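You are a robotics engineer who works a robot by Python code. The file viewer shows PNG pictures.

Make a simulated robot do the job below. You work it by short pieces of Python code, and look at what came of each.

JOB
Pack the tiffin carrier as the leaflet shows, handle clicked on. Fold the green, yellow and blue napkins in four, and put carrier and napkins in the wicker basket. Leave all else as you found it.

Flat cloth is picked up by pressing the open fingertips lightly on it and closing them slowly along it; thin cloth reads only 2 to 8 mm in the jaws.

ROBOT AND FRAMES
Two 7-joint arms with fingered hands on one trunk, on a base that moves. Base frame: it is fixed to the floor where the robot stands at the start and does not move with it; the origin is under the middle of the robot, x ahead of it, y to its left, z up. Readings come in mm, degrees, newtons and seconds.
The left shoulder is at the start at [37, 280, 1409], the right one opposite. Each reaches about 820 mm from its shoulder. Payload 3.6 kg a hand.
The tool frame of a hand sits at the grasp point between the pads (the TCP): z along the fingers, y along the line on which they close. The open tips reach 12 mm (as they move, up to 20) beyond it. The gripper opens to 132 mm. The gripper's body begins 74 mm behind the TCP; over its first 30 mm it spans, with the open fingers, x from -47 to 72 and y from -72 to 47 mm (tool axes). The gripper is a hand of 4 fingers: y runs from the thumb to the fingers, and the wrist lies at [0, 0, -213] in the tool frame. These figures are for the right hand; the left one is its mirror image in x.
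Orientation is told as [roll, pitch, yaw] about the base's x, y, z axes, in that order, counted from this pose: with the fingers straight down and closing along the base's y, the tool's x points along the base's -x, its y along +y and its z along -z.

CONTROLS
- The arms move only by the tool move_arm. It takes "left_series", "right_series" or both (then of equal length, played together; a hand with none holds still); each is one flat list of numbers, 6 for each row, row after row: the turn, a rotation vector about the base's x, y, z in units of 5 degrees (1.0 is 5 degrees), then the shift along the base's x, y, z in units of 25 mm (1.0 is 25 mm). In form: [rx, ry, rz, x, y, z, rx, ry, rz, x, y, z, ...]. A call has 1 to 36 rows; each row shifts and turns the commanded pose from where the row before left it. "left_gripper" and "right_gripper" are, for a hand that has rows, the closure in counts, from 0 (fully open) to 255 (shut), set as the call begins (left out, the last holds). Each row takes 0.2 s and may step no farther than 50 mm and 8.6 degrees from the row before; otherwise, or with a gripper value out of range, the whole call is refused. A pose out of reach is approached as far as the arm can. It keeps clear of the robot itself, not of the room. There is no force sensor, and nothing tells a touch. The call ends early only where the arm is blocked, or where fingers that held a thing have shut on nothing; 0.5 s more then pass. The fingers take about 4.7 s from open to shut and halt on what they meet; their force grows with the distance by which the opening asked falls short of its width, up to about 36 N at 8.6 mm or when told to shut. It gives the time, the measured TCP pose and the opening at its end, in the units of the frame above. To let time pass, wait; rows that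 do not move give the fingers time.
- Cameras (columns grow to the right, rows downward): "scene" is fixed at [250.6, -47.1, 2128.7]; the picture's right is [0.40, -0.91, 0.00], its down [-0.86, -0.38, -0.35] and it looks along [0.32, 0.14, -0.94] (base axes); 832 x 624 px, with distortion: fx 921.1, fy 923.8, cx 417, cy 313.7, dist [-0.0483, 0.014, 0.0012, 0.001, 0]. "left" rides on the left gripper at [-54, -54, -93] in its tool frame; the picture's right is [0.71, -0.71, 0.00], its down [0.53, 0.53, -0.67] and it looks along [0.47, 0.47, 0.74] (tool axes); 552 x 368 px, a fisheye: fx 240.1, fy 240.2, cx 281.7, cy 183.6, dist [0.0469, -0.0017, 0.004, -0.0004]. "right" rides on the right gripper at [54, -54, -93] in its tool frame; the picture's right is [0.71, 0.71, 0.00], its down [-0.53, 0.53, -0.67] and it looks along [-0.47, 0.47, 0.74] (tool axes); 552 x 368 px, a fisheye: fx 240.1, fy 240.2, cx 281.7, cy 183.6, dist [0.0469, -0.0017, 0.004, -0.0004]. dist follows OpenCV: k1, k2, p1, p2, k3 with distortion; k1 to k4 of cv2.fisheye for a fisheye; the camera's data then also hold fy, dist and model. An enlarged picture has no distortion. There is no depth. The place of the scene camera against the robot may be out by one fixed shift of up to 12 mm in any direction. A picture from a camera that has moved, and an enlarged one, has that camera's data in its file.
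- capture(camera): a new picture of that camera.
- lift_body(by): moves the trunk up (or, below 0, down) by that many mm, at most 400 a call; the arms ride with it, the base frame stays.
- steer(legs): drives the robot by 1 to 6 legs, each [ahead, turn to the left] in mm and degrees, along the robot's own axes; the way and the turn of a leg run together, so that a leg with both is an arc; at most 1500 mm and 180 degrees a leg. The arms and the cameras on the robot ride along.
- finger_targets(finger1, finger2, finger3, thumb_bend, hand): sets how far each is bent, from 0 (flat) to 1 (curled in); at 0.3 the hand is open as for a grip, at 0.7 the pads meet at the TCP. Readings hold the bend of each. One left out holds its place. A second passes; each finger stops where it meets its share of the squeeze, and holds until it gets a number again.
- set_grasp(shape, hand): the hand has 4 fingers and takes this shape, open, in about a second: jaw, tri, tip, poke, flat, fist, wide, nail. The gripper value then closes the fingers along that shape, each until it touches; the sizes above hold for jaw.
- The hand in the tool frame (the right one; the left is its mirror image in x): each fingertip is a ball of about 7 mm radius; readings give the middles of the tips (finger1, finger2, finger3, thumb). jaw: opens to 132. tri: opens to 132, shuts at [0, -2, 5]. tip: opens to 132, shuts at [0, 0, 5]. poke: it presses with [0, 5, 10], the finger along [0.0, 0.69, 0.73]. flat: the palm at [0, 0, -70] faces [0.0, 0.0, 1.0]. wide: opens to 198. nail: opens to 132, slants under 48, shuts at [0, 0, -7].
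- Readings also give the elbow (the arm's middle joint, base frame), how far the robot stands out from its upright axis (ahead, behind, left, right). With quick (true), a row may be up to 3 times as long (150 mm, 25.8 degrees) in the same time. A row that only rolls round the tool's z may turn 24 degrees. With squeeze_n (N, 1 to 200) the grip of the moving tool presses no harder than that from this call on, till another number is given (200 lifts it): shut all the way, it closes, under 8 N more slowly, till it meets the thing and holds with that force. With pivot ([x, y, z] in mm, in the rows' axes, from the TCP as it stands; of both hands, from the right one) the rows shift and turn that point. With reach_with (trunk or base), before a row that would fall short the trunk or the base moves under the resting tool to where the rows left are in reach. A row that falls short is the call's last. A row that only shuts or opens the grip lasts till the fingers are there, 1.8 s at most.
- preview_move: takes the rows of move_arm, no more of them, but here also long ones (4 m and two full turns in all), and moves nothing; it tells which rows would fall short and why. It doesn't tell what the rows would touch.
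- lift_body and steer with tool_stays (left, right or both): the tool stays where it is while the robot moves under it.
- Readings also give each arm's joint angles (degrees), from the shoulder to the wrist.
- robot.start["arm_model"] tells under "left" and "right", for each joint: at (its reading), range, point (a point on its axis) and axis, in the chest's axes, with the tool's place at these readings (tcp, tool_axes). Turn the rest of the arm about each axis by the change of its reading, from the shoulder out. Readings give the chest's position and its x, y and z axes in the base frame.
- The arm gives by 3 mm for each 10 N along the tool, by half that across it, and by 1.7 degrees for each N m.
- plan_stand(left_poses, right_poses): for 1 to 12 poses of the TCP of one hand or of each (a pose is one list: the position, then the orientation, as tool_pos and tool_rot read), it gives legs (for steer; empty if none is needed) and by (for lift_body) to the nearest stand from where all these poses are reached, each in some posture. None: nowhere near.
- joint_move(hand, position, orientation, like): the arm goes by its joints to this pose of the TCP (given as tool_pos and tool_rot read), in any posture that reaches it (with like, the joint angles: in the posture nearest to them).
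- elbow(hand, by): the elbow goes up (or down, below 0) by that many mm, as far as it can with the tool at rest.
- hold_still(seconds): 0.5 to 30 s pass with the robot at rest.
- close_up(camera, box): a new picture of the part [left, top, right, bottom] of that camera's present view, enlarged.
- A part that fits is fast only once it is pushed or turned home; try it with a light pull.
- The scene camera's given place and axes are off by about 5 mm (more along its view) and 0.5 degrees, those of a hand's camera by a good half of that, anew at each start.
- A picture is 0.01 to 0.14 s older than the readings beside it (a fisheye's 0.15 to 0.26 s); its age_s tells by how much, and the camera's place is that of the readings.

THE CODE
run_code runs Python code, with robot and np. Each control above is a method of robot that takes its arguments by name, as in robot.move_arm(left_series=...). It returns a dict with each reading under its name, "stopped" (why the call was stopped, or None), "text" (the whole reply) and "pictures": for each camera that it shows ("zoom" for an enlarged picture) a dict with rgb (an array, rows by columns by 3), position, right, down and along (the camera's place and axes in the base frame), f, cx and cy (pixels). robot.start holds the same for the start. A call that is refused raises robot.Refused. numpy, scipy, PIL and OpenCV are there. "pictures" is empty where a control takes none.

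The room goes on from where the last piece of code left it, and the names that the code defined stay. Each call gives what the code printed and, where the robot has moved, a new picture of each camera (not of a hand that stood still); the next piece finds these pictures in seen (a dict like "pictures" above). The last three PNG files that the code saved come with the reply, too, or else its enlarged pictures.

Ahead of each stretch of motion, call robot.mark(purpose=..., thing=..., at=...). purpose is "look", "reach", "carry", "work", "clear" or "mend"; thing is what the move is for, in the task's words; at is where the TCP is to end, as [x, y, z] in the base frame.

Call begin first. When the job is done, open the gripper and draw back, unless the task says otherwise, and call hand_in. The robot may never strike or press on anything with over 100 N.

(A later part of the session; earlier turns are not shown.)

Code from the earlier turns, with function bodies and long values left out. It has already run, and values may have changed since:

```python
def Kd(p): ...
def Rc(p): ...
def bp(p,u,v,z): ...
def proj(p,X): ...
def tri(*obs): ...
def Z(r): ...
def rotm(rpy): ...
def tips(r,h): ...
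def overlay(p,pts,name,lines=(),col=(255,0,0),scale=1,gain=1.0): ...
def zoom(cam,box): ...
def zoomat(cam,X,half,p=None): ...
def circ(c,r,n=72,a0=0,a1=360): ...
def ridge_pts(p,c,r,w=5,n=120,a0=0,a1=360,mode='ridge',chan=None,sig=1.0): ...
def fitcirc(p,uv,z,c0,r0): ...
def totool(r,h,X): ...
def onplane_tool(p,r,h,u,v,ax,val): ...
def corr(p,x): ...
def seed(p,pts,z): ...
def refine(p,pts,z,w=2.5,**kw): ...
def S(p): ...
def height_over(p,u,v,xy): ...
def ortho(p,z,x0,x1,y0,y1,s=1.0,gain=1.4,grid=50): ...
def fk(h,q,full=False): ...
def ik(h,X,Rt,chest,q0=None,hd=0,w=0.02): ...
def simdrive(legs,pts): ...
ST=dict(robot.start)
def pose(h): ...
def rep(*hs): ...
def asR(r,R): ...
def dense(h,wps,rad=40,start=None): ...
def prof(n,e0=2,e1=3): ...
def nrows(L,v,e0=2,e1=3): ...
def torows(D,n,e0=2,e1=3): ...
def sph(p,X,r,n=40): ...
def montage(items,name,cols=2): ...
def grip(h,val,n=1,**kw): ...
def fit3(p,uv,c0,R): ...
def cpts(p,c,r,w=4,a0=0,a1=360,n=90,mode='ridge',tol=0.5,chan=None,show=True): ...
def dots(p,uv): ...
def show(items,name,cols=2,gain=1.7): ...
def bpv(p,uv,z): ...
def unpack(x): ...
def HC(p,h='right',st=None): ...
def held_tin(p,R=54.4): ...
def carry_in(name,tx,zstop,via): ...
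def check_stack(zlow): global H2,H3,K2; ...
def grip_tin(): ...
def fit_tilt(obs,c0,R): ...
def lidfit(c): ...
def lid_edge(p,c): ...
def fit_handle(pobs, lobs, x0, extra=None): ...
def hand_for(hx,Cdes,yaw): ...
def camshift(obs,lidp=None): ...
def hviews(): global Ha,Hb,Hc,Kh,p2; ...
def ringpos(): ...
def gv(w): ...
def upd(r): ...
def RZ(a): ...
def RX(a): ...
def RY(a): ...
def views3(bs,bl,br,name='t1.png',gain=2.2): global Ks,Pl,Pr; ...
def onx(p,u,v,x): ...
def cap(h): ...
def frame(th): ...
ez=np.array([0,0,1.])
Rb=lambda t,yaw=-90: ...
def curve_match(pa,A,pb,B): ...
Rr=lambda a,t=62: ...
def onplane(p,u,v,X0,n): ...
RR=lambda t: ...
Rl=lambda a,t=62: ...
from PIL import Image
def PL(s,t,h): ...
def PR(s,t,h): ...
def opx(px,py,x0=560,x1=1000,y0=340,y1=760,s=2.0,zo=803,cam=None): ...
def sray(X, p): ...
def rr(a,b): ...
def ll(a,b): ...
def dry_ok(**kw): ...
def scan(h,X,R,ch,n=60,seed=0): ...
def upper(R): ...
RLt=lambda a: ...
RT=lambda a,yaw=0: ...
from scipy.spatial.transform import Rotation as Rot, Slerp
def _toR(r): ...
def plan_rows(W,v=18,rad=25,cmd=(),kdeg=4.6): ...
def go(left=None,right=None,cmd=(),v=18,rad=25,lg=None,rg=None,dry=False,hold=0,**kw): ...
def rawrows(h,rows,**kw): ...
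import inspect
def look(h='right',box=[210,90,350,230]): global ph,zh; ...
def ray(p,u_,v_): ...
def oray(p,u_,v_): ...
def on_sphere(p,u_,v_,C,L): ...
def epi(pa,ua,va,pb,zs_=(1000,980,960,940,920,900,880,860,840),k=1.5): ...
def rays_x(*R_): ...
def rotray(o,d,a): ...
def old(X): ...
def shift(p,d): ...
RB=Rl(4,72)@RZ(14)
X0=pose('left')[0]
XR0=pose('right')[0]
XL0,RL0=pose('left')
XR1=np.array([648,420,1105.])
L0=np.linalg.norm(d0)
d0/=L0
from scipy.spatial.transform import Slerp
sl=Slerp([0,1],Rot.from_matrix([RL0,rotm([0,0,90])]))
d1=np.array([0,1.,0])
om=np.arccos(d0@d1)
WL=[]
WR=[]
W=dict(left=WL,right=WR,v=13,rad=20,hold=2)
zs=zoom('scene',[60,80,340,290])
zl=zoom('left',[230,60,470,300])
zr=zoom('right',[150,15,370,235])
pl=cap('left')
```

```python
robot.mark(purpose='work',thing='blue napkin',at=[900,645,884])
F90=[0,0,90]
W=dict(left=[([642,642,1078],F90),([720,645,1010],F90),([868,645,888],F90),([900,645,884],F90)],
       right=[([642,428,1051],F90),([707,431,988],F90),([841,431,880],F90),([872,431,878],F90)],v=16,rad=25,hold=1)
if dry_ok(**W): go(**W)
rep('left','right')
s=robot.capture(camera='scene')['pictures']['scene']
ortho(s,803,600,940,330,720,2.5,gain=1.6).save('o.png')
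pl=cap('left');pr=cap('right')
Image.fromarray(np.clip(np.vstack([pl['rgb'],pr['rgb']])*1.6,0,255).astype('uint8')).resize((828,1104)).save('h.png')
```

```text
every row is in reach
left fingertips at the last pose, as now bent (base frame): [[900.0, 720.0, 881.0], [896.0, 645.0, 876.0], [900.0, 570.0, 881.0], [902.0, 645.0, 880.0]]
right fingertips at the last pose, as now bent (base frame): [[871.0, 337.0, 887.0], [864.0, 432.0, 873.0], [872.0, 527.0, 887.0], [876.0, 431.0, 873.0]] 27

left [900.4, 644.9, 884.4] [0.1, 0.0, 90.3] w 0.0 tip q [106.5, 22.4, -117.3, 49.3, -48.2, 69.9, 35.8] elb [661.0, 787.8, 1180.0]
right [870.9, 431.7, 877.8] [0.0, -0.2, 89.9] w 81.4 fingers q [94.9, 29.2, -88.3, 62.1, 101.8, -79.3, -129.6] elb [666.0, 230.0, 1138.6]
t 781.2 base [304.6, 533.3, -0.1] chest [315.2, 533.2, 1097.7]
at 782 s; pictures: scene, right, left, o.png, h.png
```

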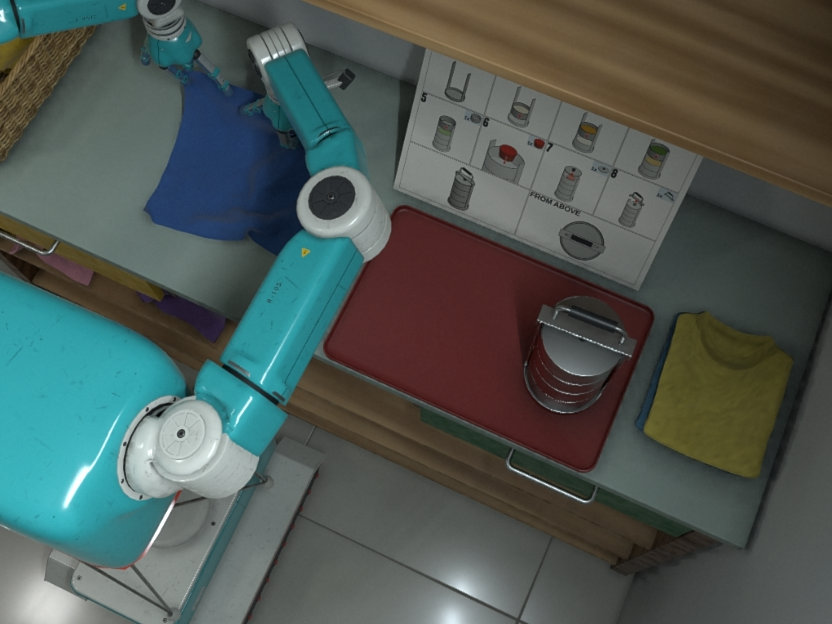

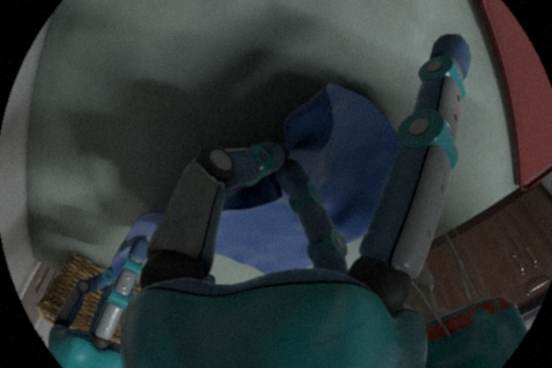

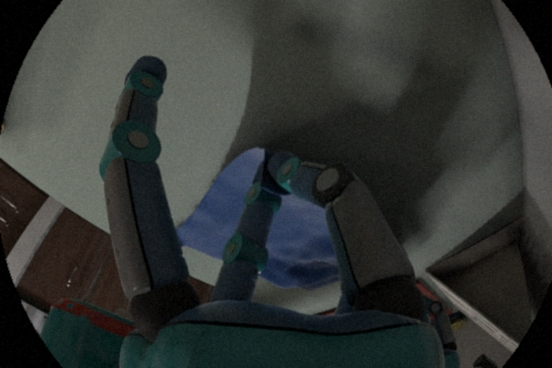

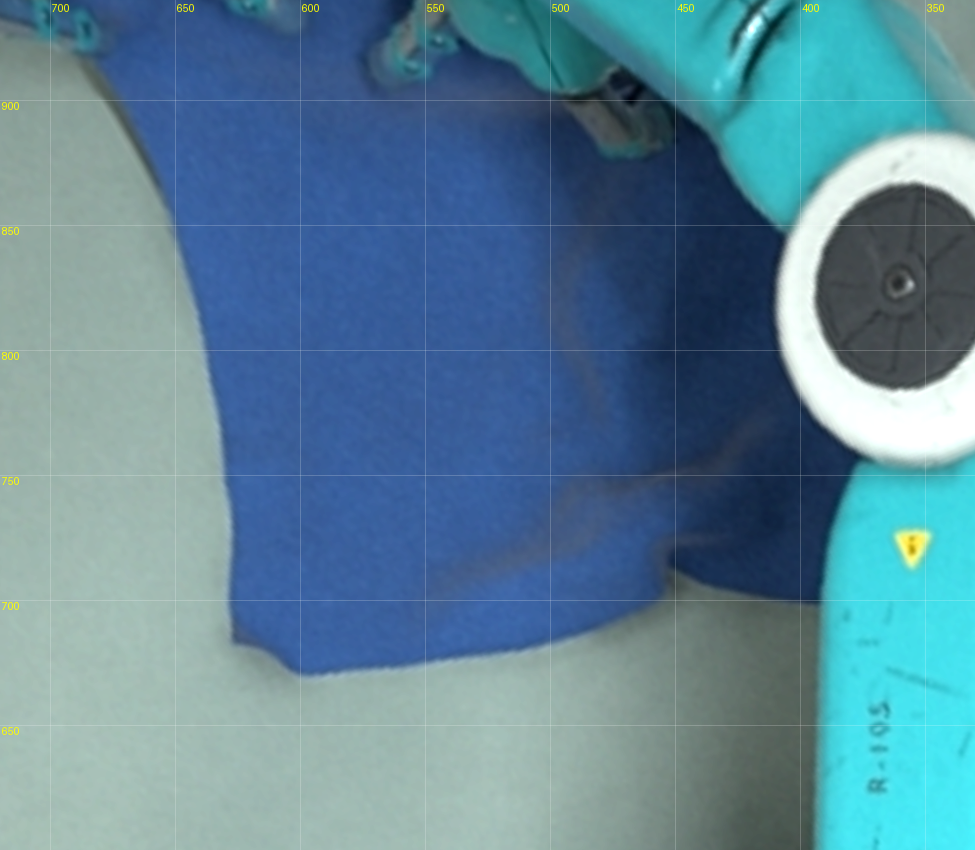

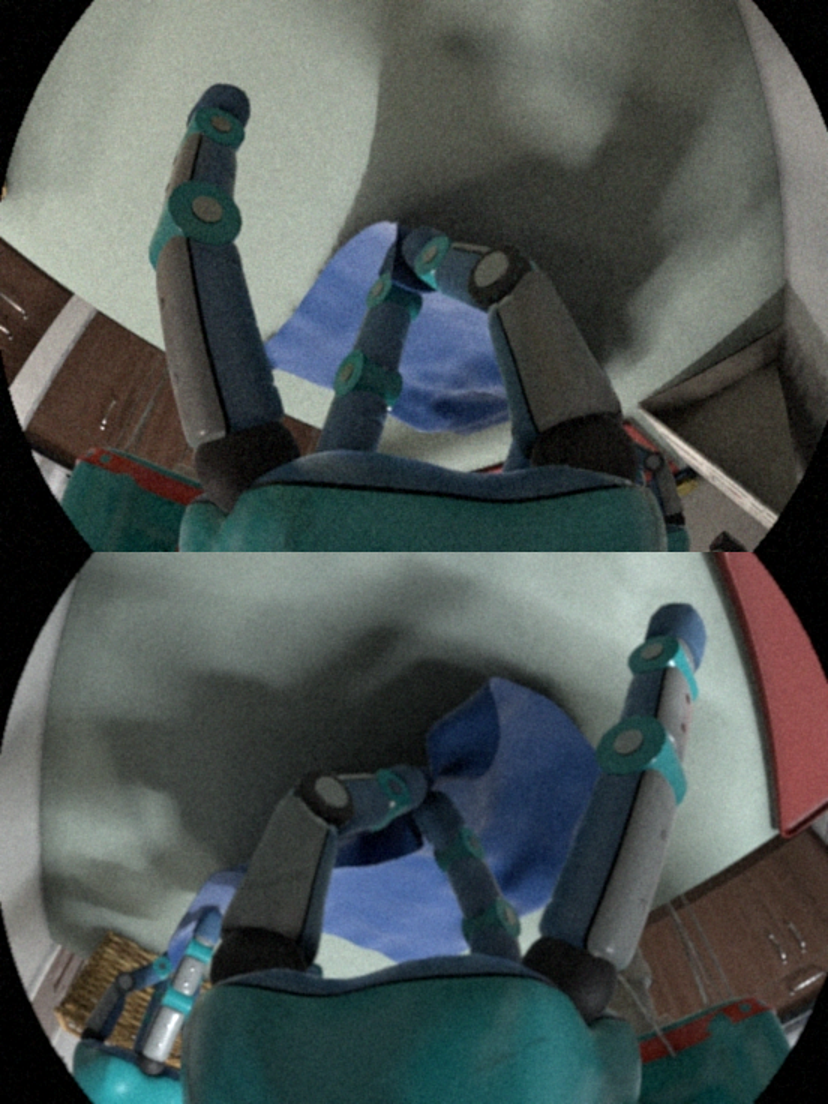

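```python
zr=zoom('right',[200,70,420,290]);Image.fromarray(np.clip(zr['rgb']*2.2,0,255).astype('uint8')).resize((828,828)).save('rz.png')
zl=zoom('left',[160,130,360,330]);Image.fromarray(np.clip(zl['rgb']*2.2,0,255).astype('uint8')).resize((828,828)).save('lz.png')
a=ortho(zr,803,620,920,300,700,1.6,gain=2.2);b=ortho(zl,803,620,920,300,700,1.6,gain=2.2)
Image.fromarray(np.vstack([np.array(a),np.array(b)])).save('o.png')
```

```text
at 782 s; pictures: rz.png, lz.png, o.png
```

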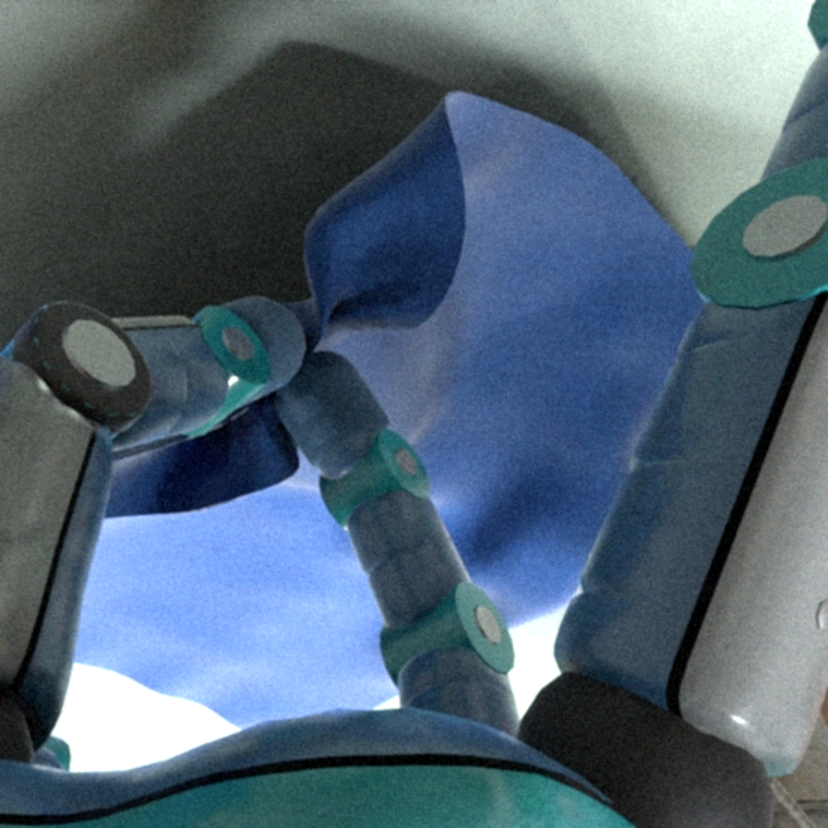

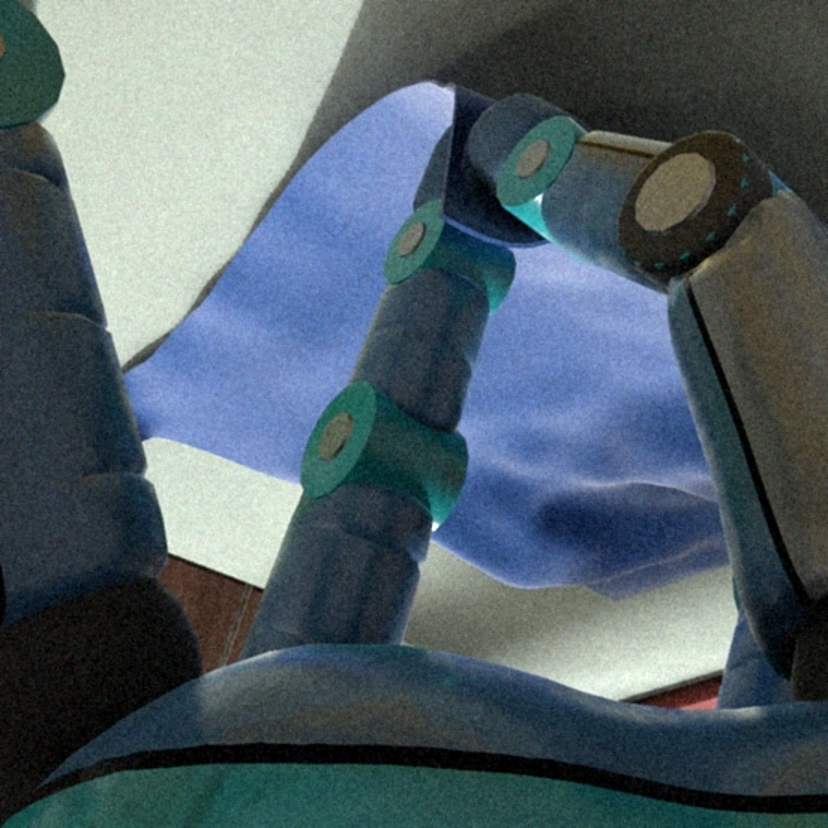

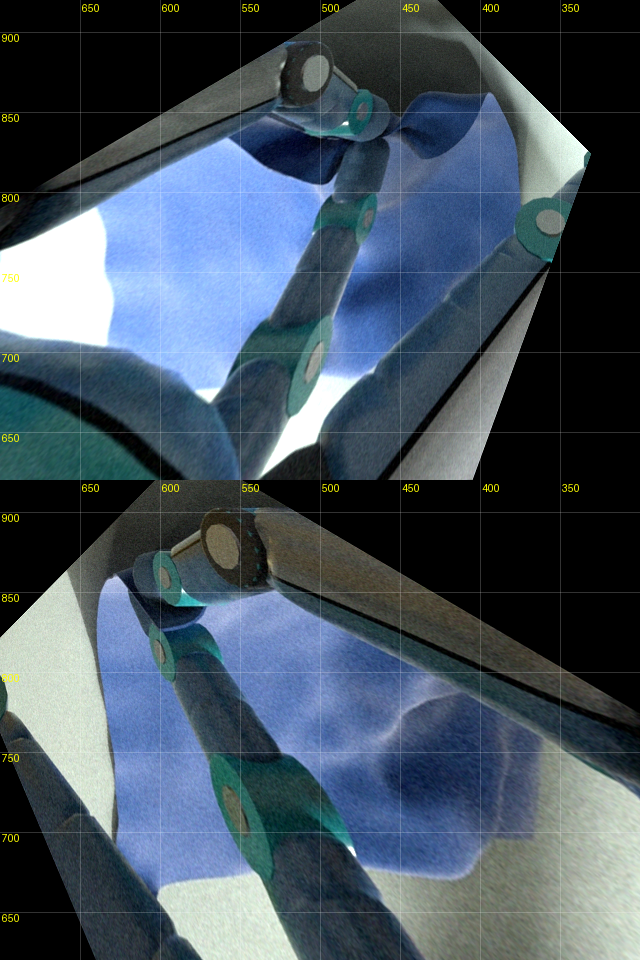

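```python
CL=np.array([669,628,801.]);CR=np.array([699,368,801.]);th=4;u,v=frame(th)
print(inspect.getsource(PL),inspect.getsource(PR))
Rf=lambda a:RZ(th)@RY(-a)@rotm([0,0,90])
pL=lambda s_,t_,h_:CL+s_*u+t_*v+h_*ez
pR=lambda s_,t_,h_:CR+s_*u+t_*v+h_*ez
arcL=[(190,-14,106,2),(137,-18,117,6),(82,-22,98,11),(48,-24,68,16),(32,-25,46,20)]
arcR=[(165,40,90,2),(127,35,97,6),(88,31,82,11),(64,29,60,16),(52,28,45,20)]
W=dict(left=[(pL(*a[:3]),Rf(a[3])) for a in arcL],right=[(pR(*a[:3]),Rf(a[3])) for a in arcR],v=13,rad=25,hold=1)
print([np.linalg.norm(a[0]-b[0]).round() for a,b in zip(W['left'],W['right'])],np.linalg.norm(pose('left')[0]-pose('right')[0]))
robot.mark(purpose='work',thing='blue napkin',at=[float(x) for x in W['left'][-1][0]])
if dry_ok(**W): go(**W)
rep('left','right')
s=robot.capture(camera='scene')['pictures']['scene']
ortho(s,803,600,900,330,700,2.5,gain=1.6).save('o.png')
pl=cap('left');pr=cap('right')
Image.fromarray(np.clip(np.vstack([pl['rgb'],pr['rgb']])*1.6,0,255).astype('uint8')).resize((828,1104)).save('h.png')
```

```text
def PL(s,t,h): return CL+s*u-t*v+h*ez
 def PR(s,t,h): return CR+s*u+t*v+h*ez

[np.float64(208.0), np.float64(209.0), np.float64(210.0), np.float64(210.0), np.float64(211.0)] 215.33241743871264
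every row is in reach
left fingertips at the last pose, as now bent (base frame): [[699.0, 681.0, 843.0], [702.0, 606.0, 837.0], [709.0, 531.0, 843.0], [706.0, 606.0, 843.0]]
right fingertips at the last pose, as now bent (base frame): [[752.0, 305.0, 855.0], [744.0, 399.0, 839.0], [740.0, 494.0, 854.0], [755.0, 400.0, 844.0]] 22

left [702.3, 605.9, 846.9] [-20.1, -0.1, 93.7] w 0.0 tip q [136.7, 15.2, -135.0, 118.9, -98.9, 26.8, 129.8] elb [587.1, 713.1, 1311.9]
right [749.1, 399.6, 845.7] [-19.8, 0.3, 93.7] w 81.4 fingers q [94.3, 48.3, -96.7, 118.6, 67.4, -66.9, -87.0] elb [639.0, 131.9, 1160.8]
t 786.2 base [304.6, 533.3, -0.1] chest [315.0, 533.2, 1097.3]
at 786 s; pictures: scene, right, left, o.png, h.png
```

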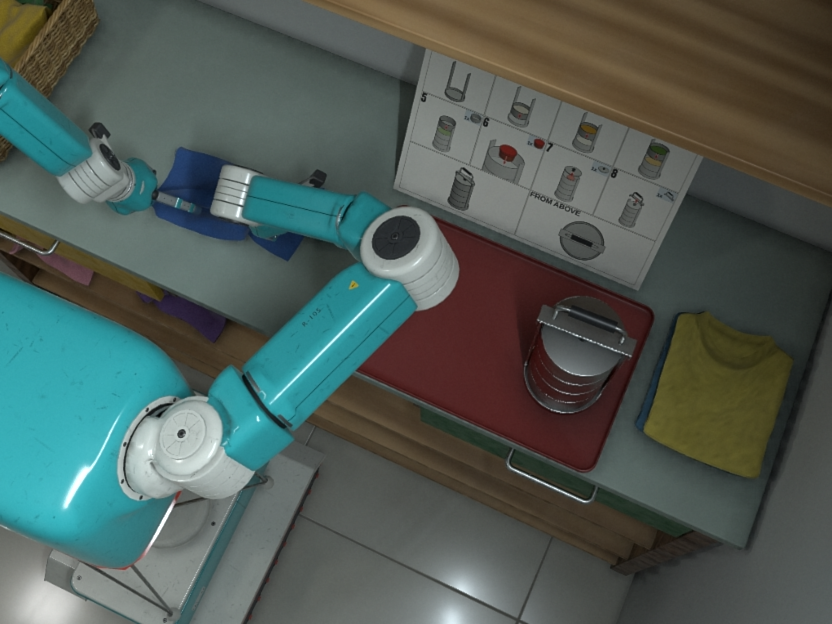

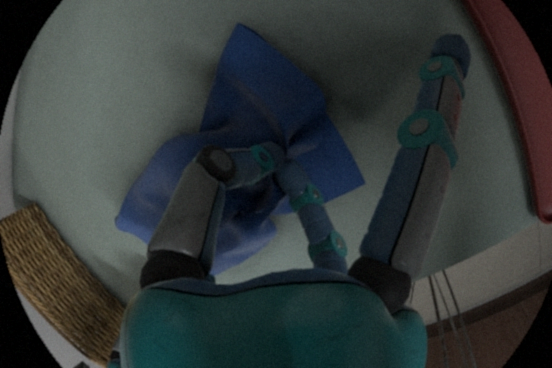

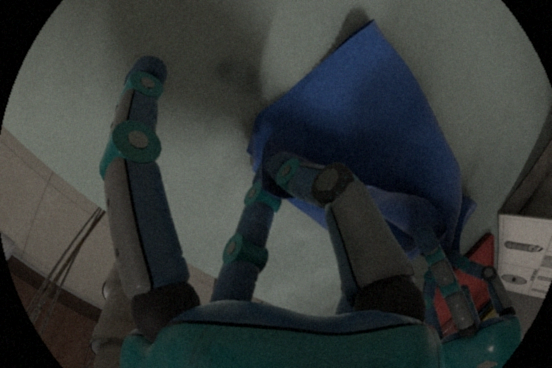

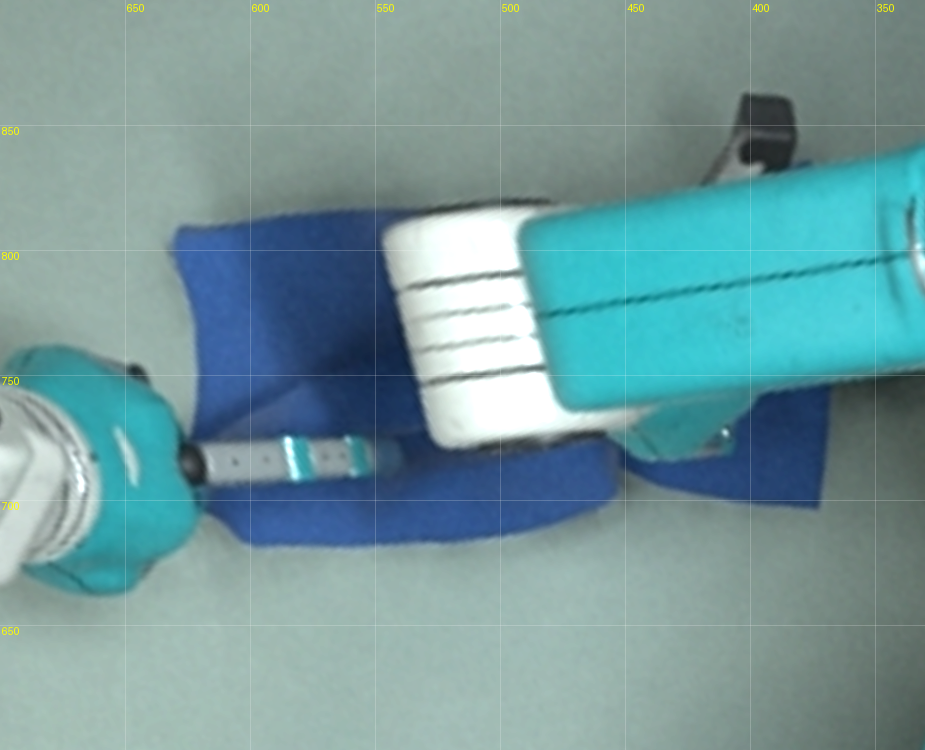

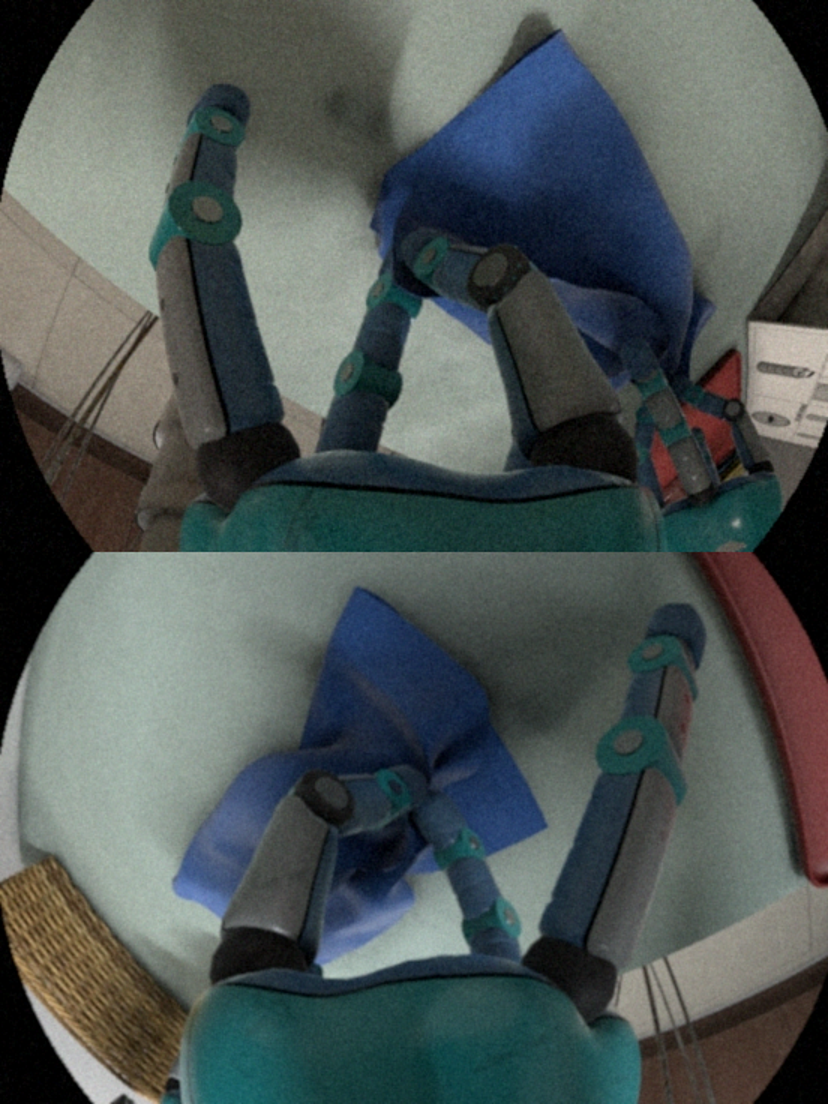

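```python
zr=zoom('right',[140,10,400,270]);Image.fromarray(np.clip(zr['rgb']*2.4,0,255).astype('uint8')).resize((828,828)).save('rz.png')
zl=zoom('left',[220,10,480,270]);Image.fromarray(np.clip(zl['rgb']*2.6,0,255).astype('uint8')).resize((828,828)).save('lz.png')
a=ortho(pr,803,650,870,330,660,2.4,gain=2.2);b=ortho(pl,803,650,870,330,660,2.4,gain=2.2)
Image.fromarray(np.vstack([np.array(a),np.array(b)])).save('o.png')
```

```text
at 786 s; pictures: rz.png, lz.png, o.png
```

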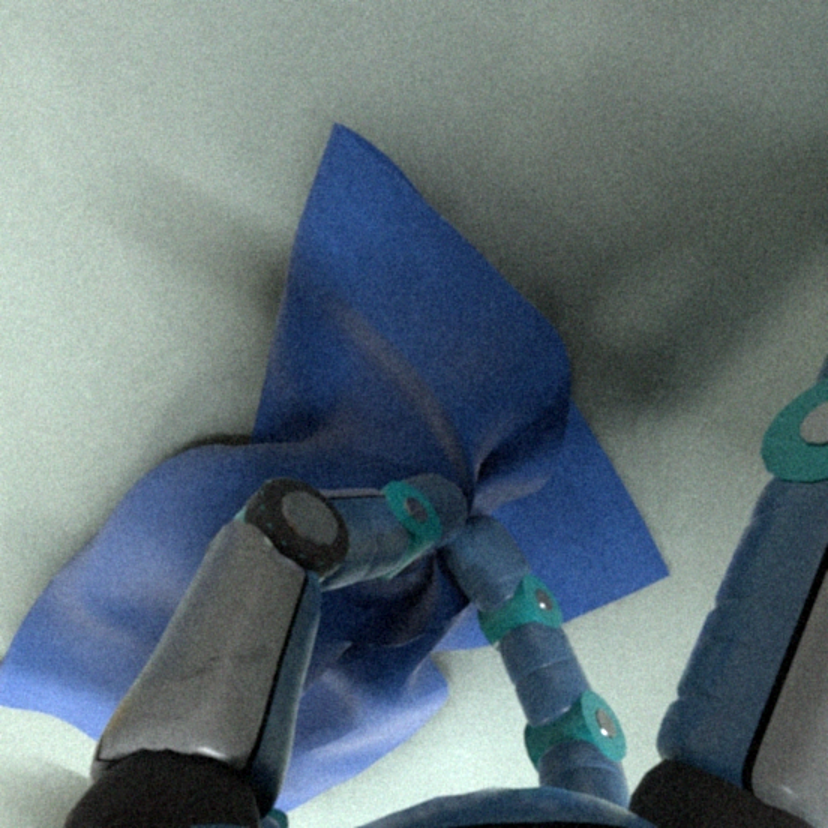

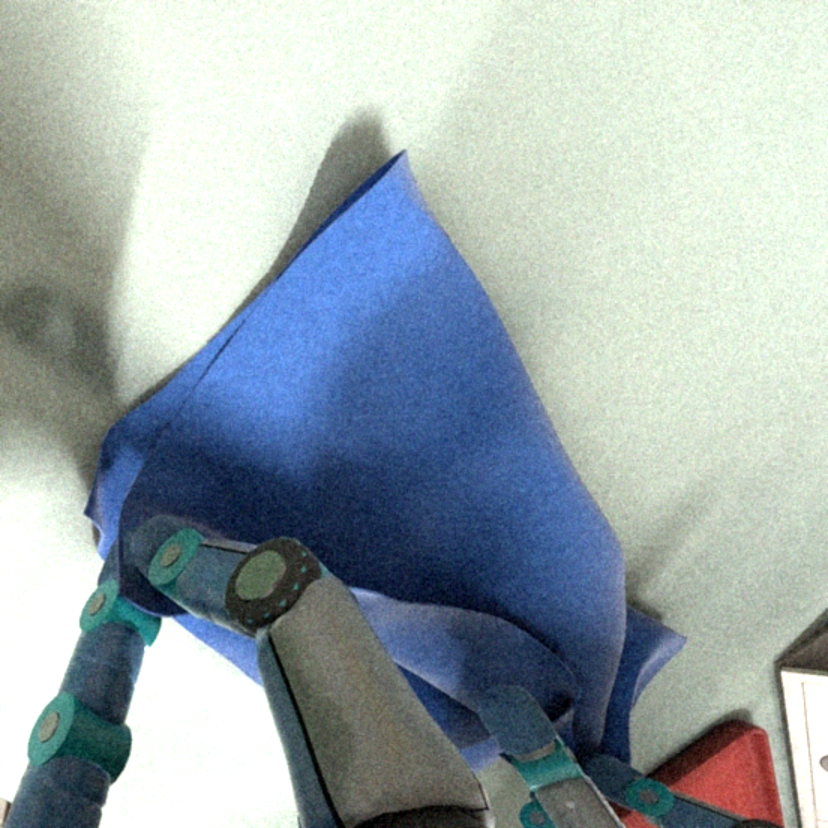

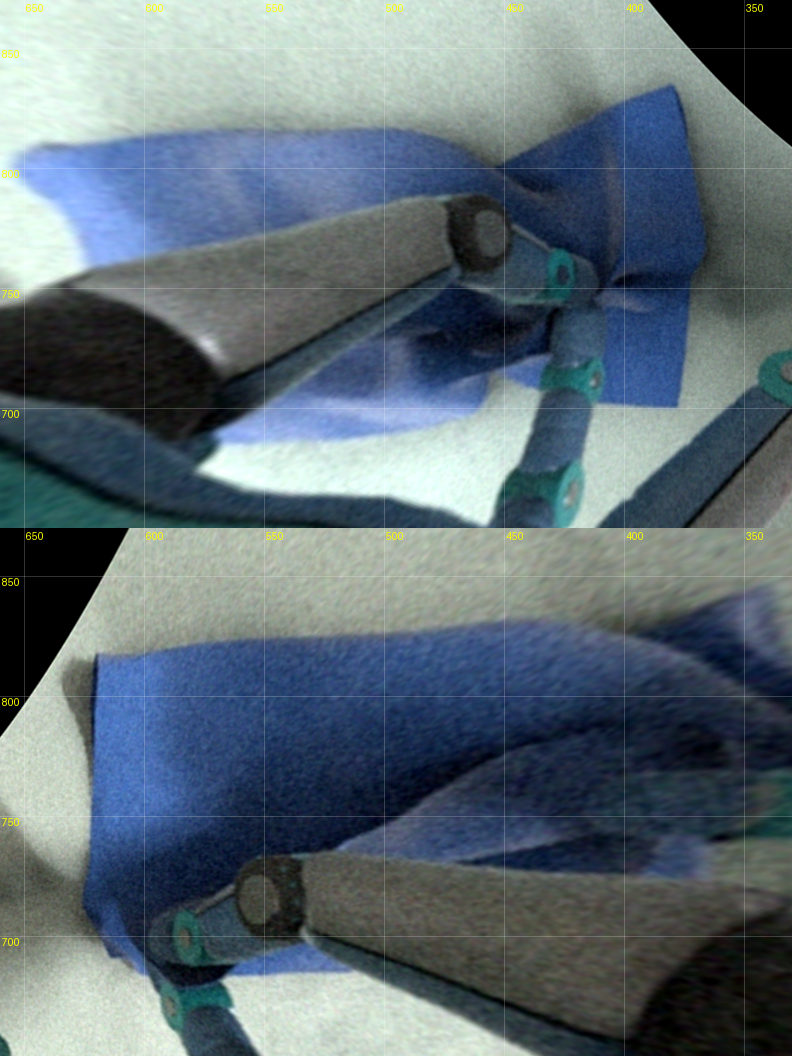

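```python
W=dict(left=[([697,592,823],Rf(20))],right=[([738,385,823],Rf(20))],v=7,hold=1)
robot.mark(purpose='work',thing='blue napkin',at=[697,592,823])
if dry_ok(**W): go(**W)
rep('left','right')
pl=cap('left');pr=cap('right')
zr=zoom('right',[140,10,400,270]);Image.fromarray(np.clip(zr['rgb']*2.4,0,255).astype('uint8')).resize((828,828)).save('rz.png')
zl=zoom('left',[220,0,490,270]);Image.fromarray(np.clip(zl['rgb']*2.6,0,255).astype('uint8')).resize((828,828)).save('lz.png')
a=ortho(pr,803,650,870,330,660,2.4,gain=2.2);b=ortho(pl,803,650,870,330,660,2.4,gain=2.2)
Image.fromarray(np.vstack([np.array(a),np.array(b)])).save('o.png')
```

```text
every row is in reach
left fingertips at the last pose, as now bent (base frame): [[693.0, 667.0, 819.0], [696.0, 592.0, 813.0], [704.0, 517.0, 819.0], [700.0, 592.0, 819.0]]
right fingertips at the last pose, as now bent (base frame): [[742.0, 290.0, 831.0], [733.0, 385.0, 816.0], [728.0, 480.0, 831.0], [744.0, 385.0, 821.0]] 8

left [697.0, 592.0, 823.3] [-20.1, -0.2, 93.8] w 0.0 tip q [128.6, 16.0, -129.2, 116.7, -103.5, 35.5, 131.7] elb [612.9, 724.9, 1279.0]
right [738.1, 384.5, 823.6] [-20.0, 0.1, 93.9] w 81.4 fingers q [91.4, 49.9, -98.6, 121.2, 62.2, -65.7, -84.9] elb [635.2, 118.8, 1148.0]
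t 788.1 base [304.6, 533.3, -0.1] chest [314.7, 533.0, 1097.6]
at 788 s; pictures: scene, right, left, rz.png, lz.png, o.png
```

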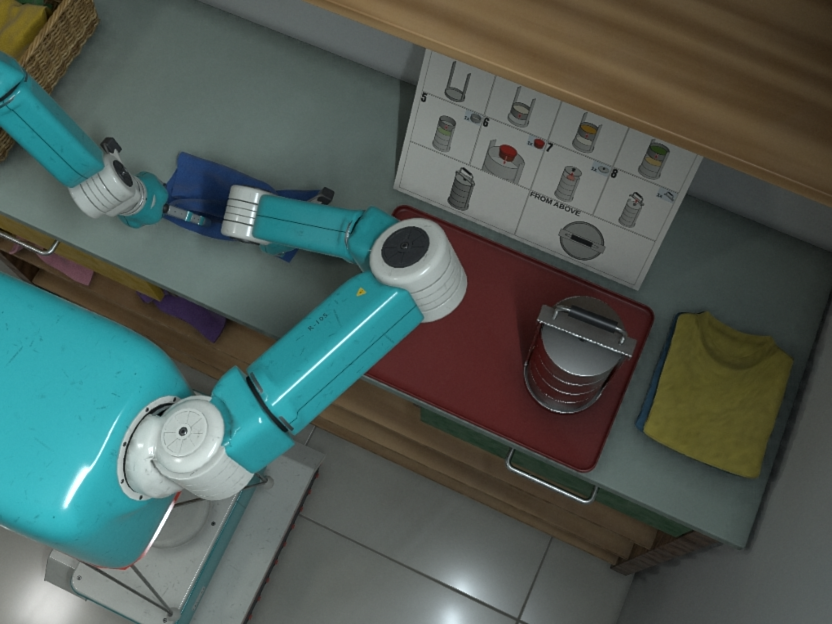

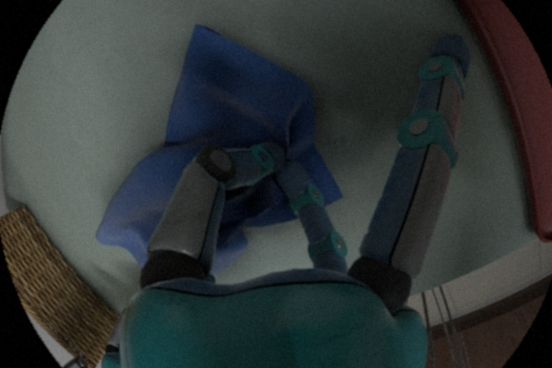

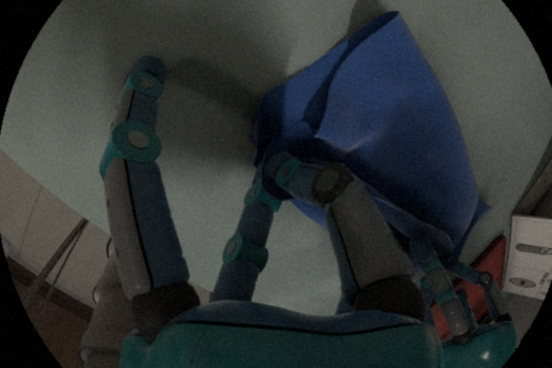

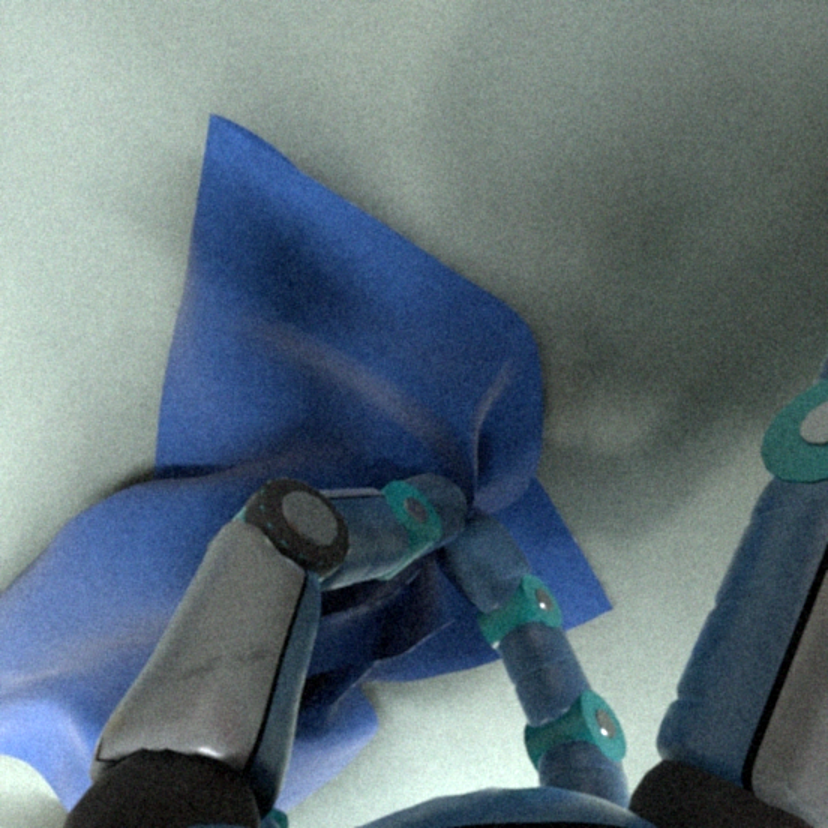

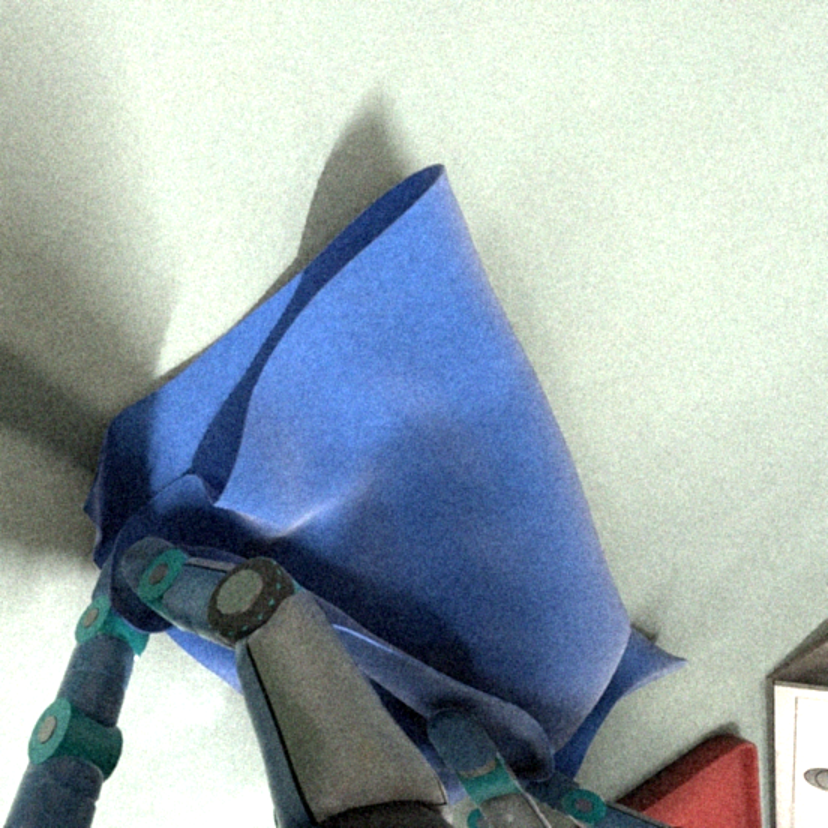

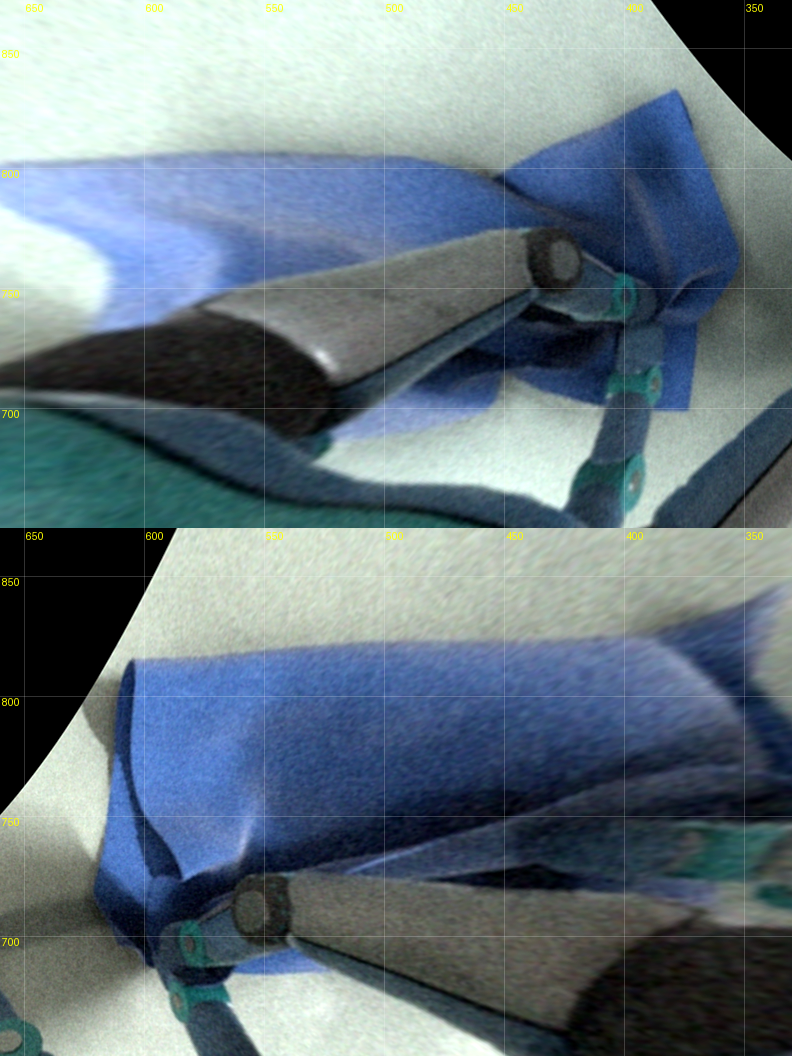

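```python
go(left=[([689,594,823],Rf(20))],right=[([728,386,823],Rf(20))],v=6)
robot.mark(purpose='clear',thing='blue napkin',at=[668,596,880])
upd(robot.move_arm(left_series=[0]*6,right_series=[0]*6,left_gripper=gv(28),right_gripper=gv(28)))
rep('left','right')
W=dict(left=[([666,594,824],Rf(20)),([664,600,850],Rf(17)),([680,615,885],Rf(10))],right=[([704,378,824],Rf(20)),([698,372,852],Rf(17)),([705,350,900],Rf(10))],v=11,rad=10,hold=1)
if dry_ok(**W): go(**W)
rep('left','right')
pl=cap('left');pr=cap('right');s=robot.capture(camera='scene')['pictures']['scene']
zs=zoom('scene',[130,120,350,290]);Image.fromarray(np.clip(zs['rgb']*1.6,0,255).astype('uint8')).save('sz.png')
Image.fromarray(np.clip(np.vstack([pl['rgb'],pr['rgb']])*1.8,0,255).astype('uint8')).resize((828,1104)).save('h.png')
a=ortho(pr,803,650,870,330,660,2.4,gain=2.2);b=ortho(pl,803,650,870,330,660,2.4,gain=2.2)
Image.fromarray(np.vstack([np.array(a),np.array(b)])).save('o.png')
```

```text
left [689.5, 593.8, 823.1] [-20.1, 0.3, 94.3] w 29.3 tip q [128.5, 16.4, -128.8, 118.5, -105.9, 36.3, 135.0] elb [614.1, 727.0, 1278.9]
right [728.3, 386.2, 822.5] [-20.0, 0.1, 93.9] w 29.0 tip q [91.2, 49.7, -98.7, 123.1, 61.2, -66.7, -82.9] elb [635.0, 120.2, 1147.0]
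t 790.8 base [304.6, 533.3, -0.1] chest [314.8, 533.1, 1097.6]
every row is in reach
left fingertips at the last pose, as now bent (base frame): [[672.0, 711.0, 894.0], [660.0, 614.0, 876.0], [685.0, 519.0, 893.0], [701.0, 617.0, 883.0]]
right fingertips at the last pose, as now bent (base frame): [[710.0, 255.0, 908.0], [685.0, 349.0, 891.0], [696.0, 445.0, 909.0], [726.0, 352.0, 899.0]] 13

left [679.6, 615.7, 884.6] [-9.7, -0.2, 93.7] w 28.8 tip q [132.3, 30.4, -124.9, 119.7, -75.9, 38.0, 100.8] elb [600.1, 793.9, 1316.9]
right [704.9, 349.8, 900.7] [-10.4, -0.2, 94.3] w 29.0 tip q [100.2, 61.8, -94.3, 126.4, 86.3, -68.5, -98.6] elb [598.0, 80.1, 1204.1]
t 793.5 base [304.6, 533.3, -0.1] chest [314.7, 533.1, 1096.3]
at 794 s; pictures: scene, right, left, sz.png, h.png, o.png
```

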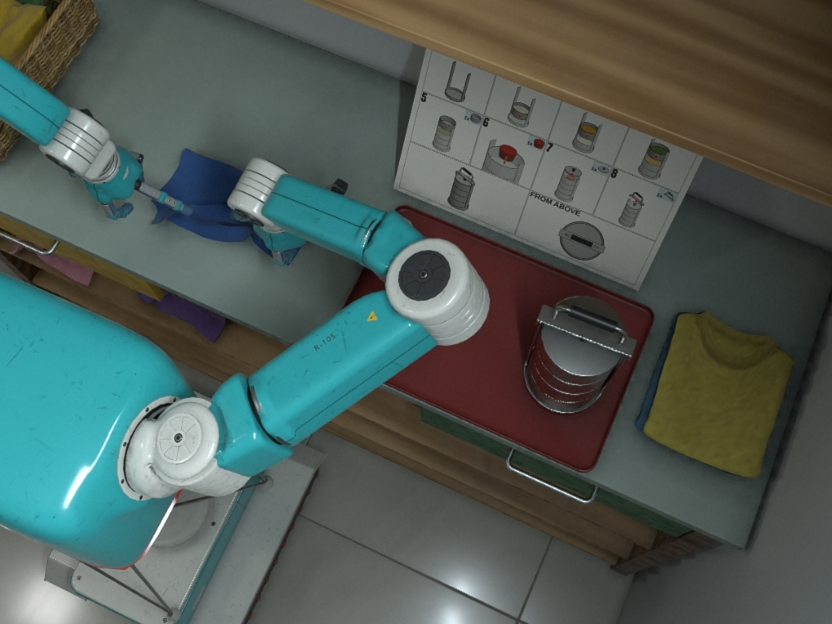

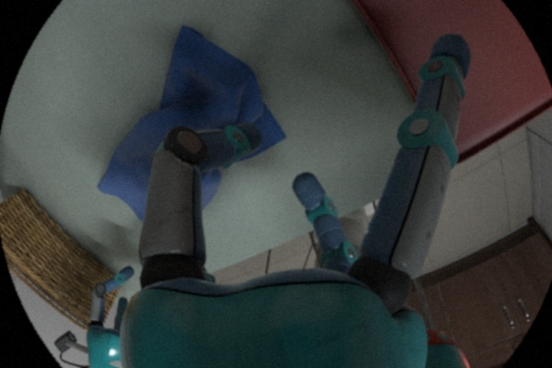

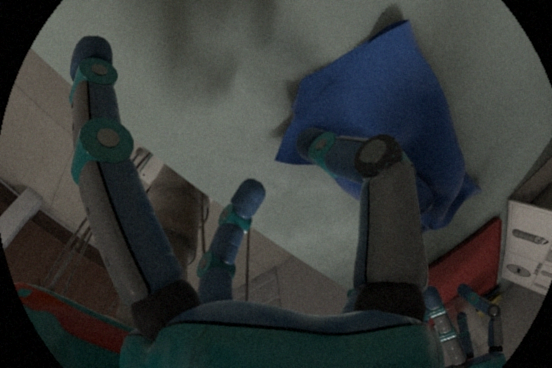

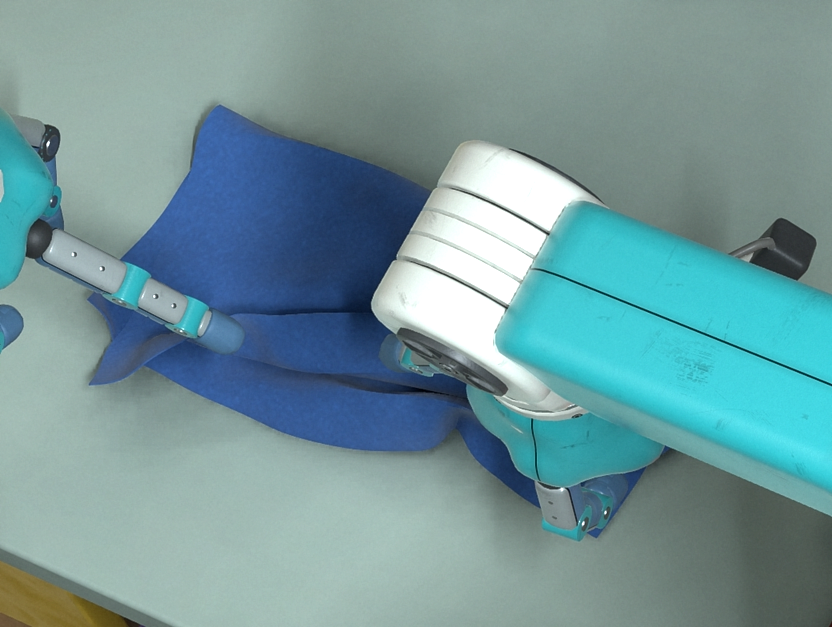

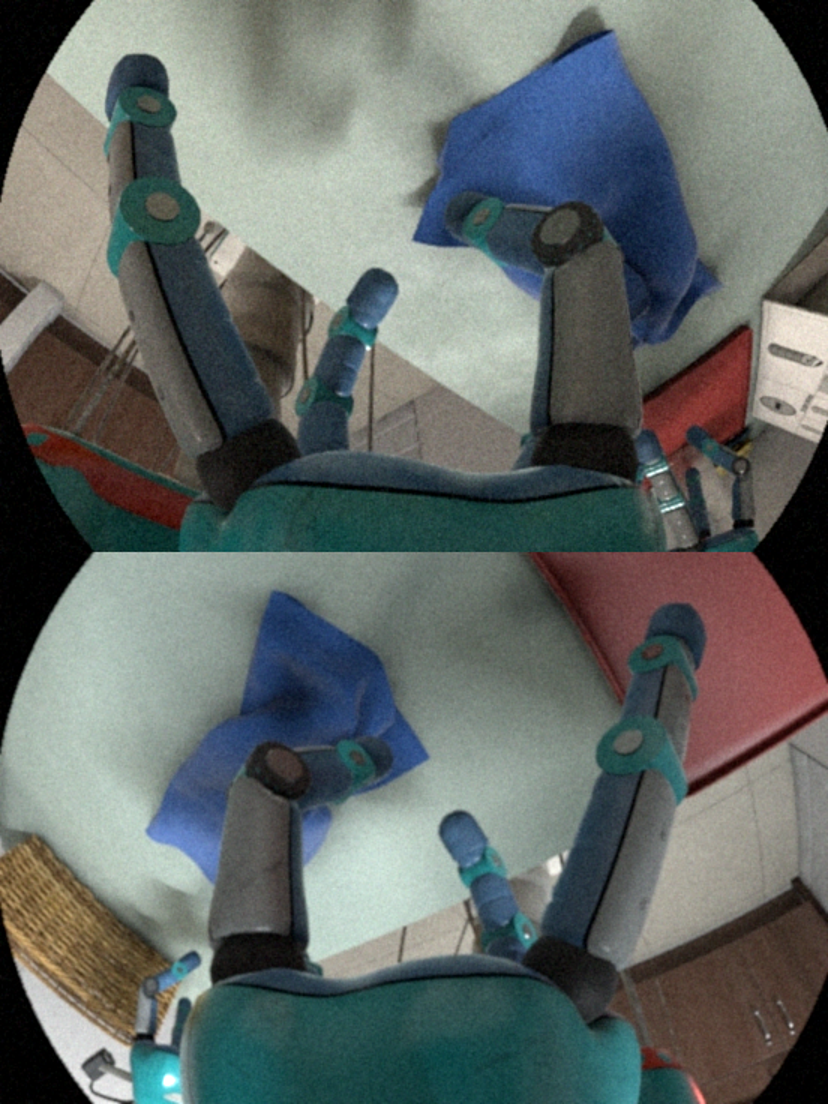

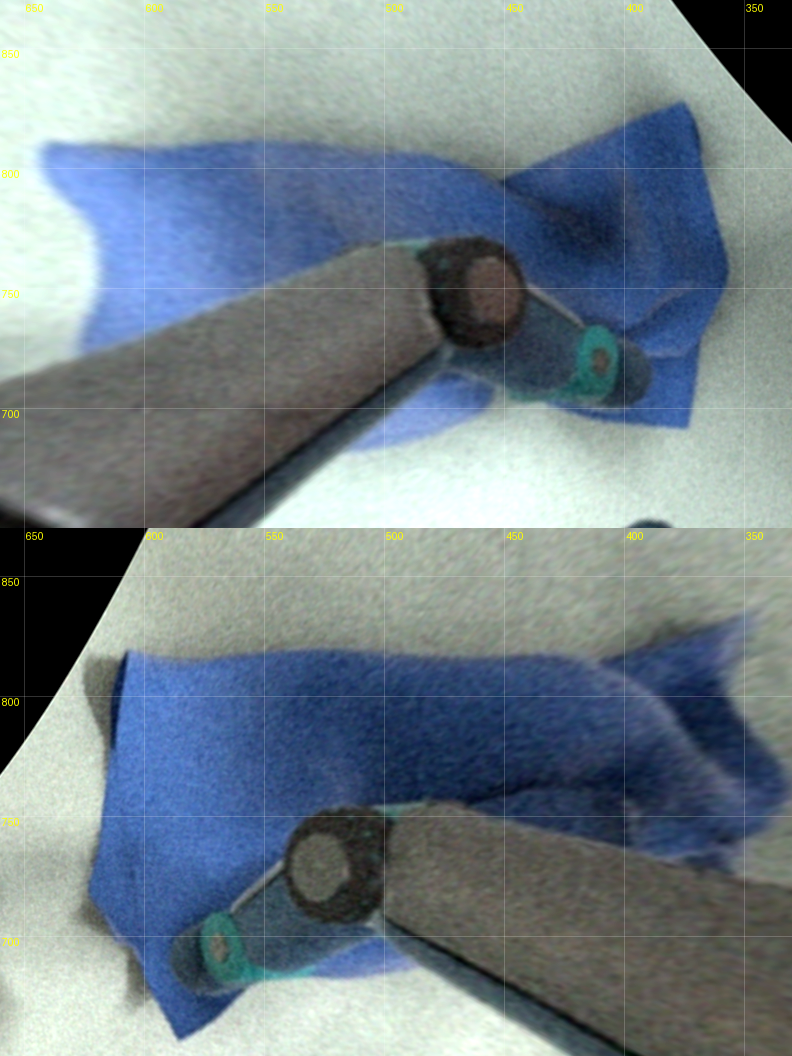

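```python
zl=zoom('left',[265,5,425,175]);Image.fromarray(np.clip(zl['rgb']*2.8,0,255).astype('uint8')).resize((828,828)).save('lz.png')
zs2=zoom('scene',[140,140,260,250]);Image.fromarray(np.clip(zs2['rgb']*1.9,0,255).astype('uint8')).save('sz.png')
ortho(zs,806,640,850,400,650,4,gain=2.0).save('o.png')
```

```text
at 794 s; pictures: lz.png, sz.png, o.png
```

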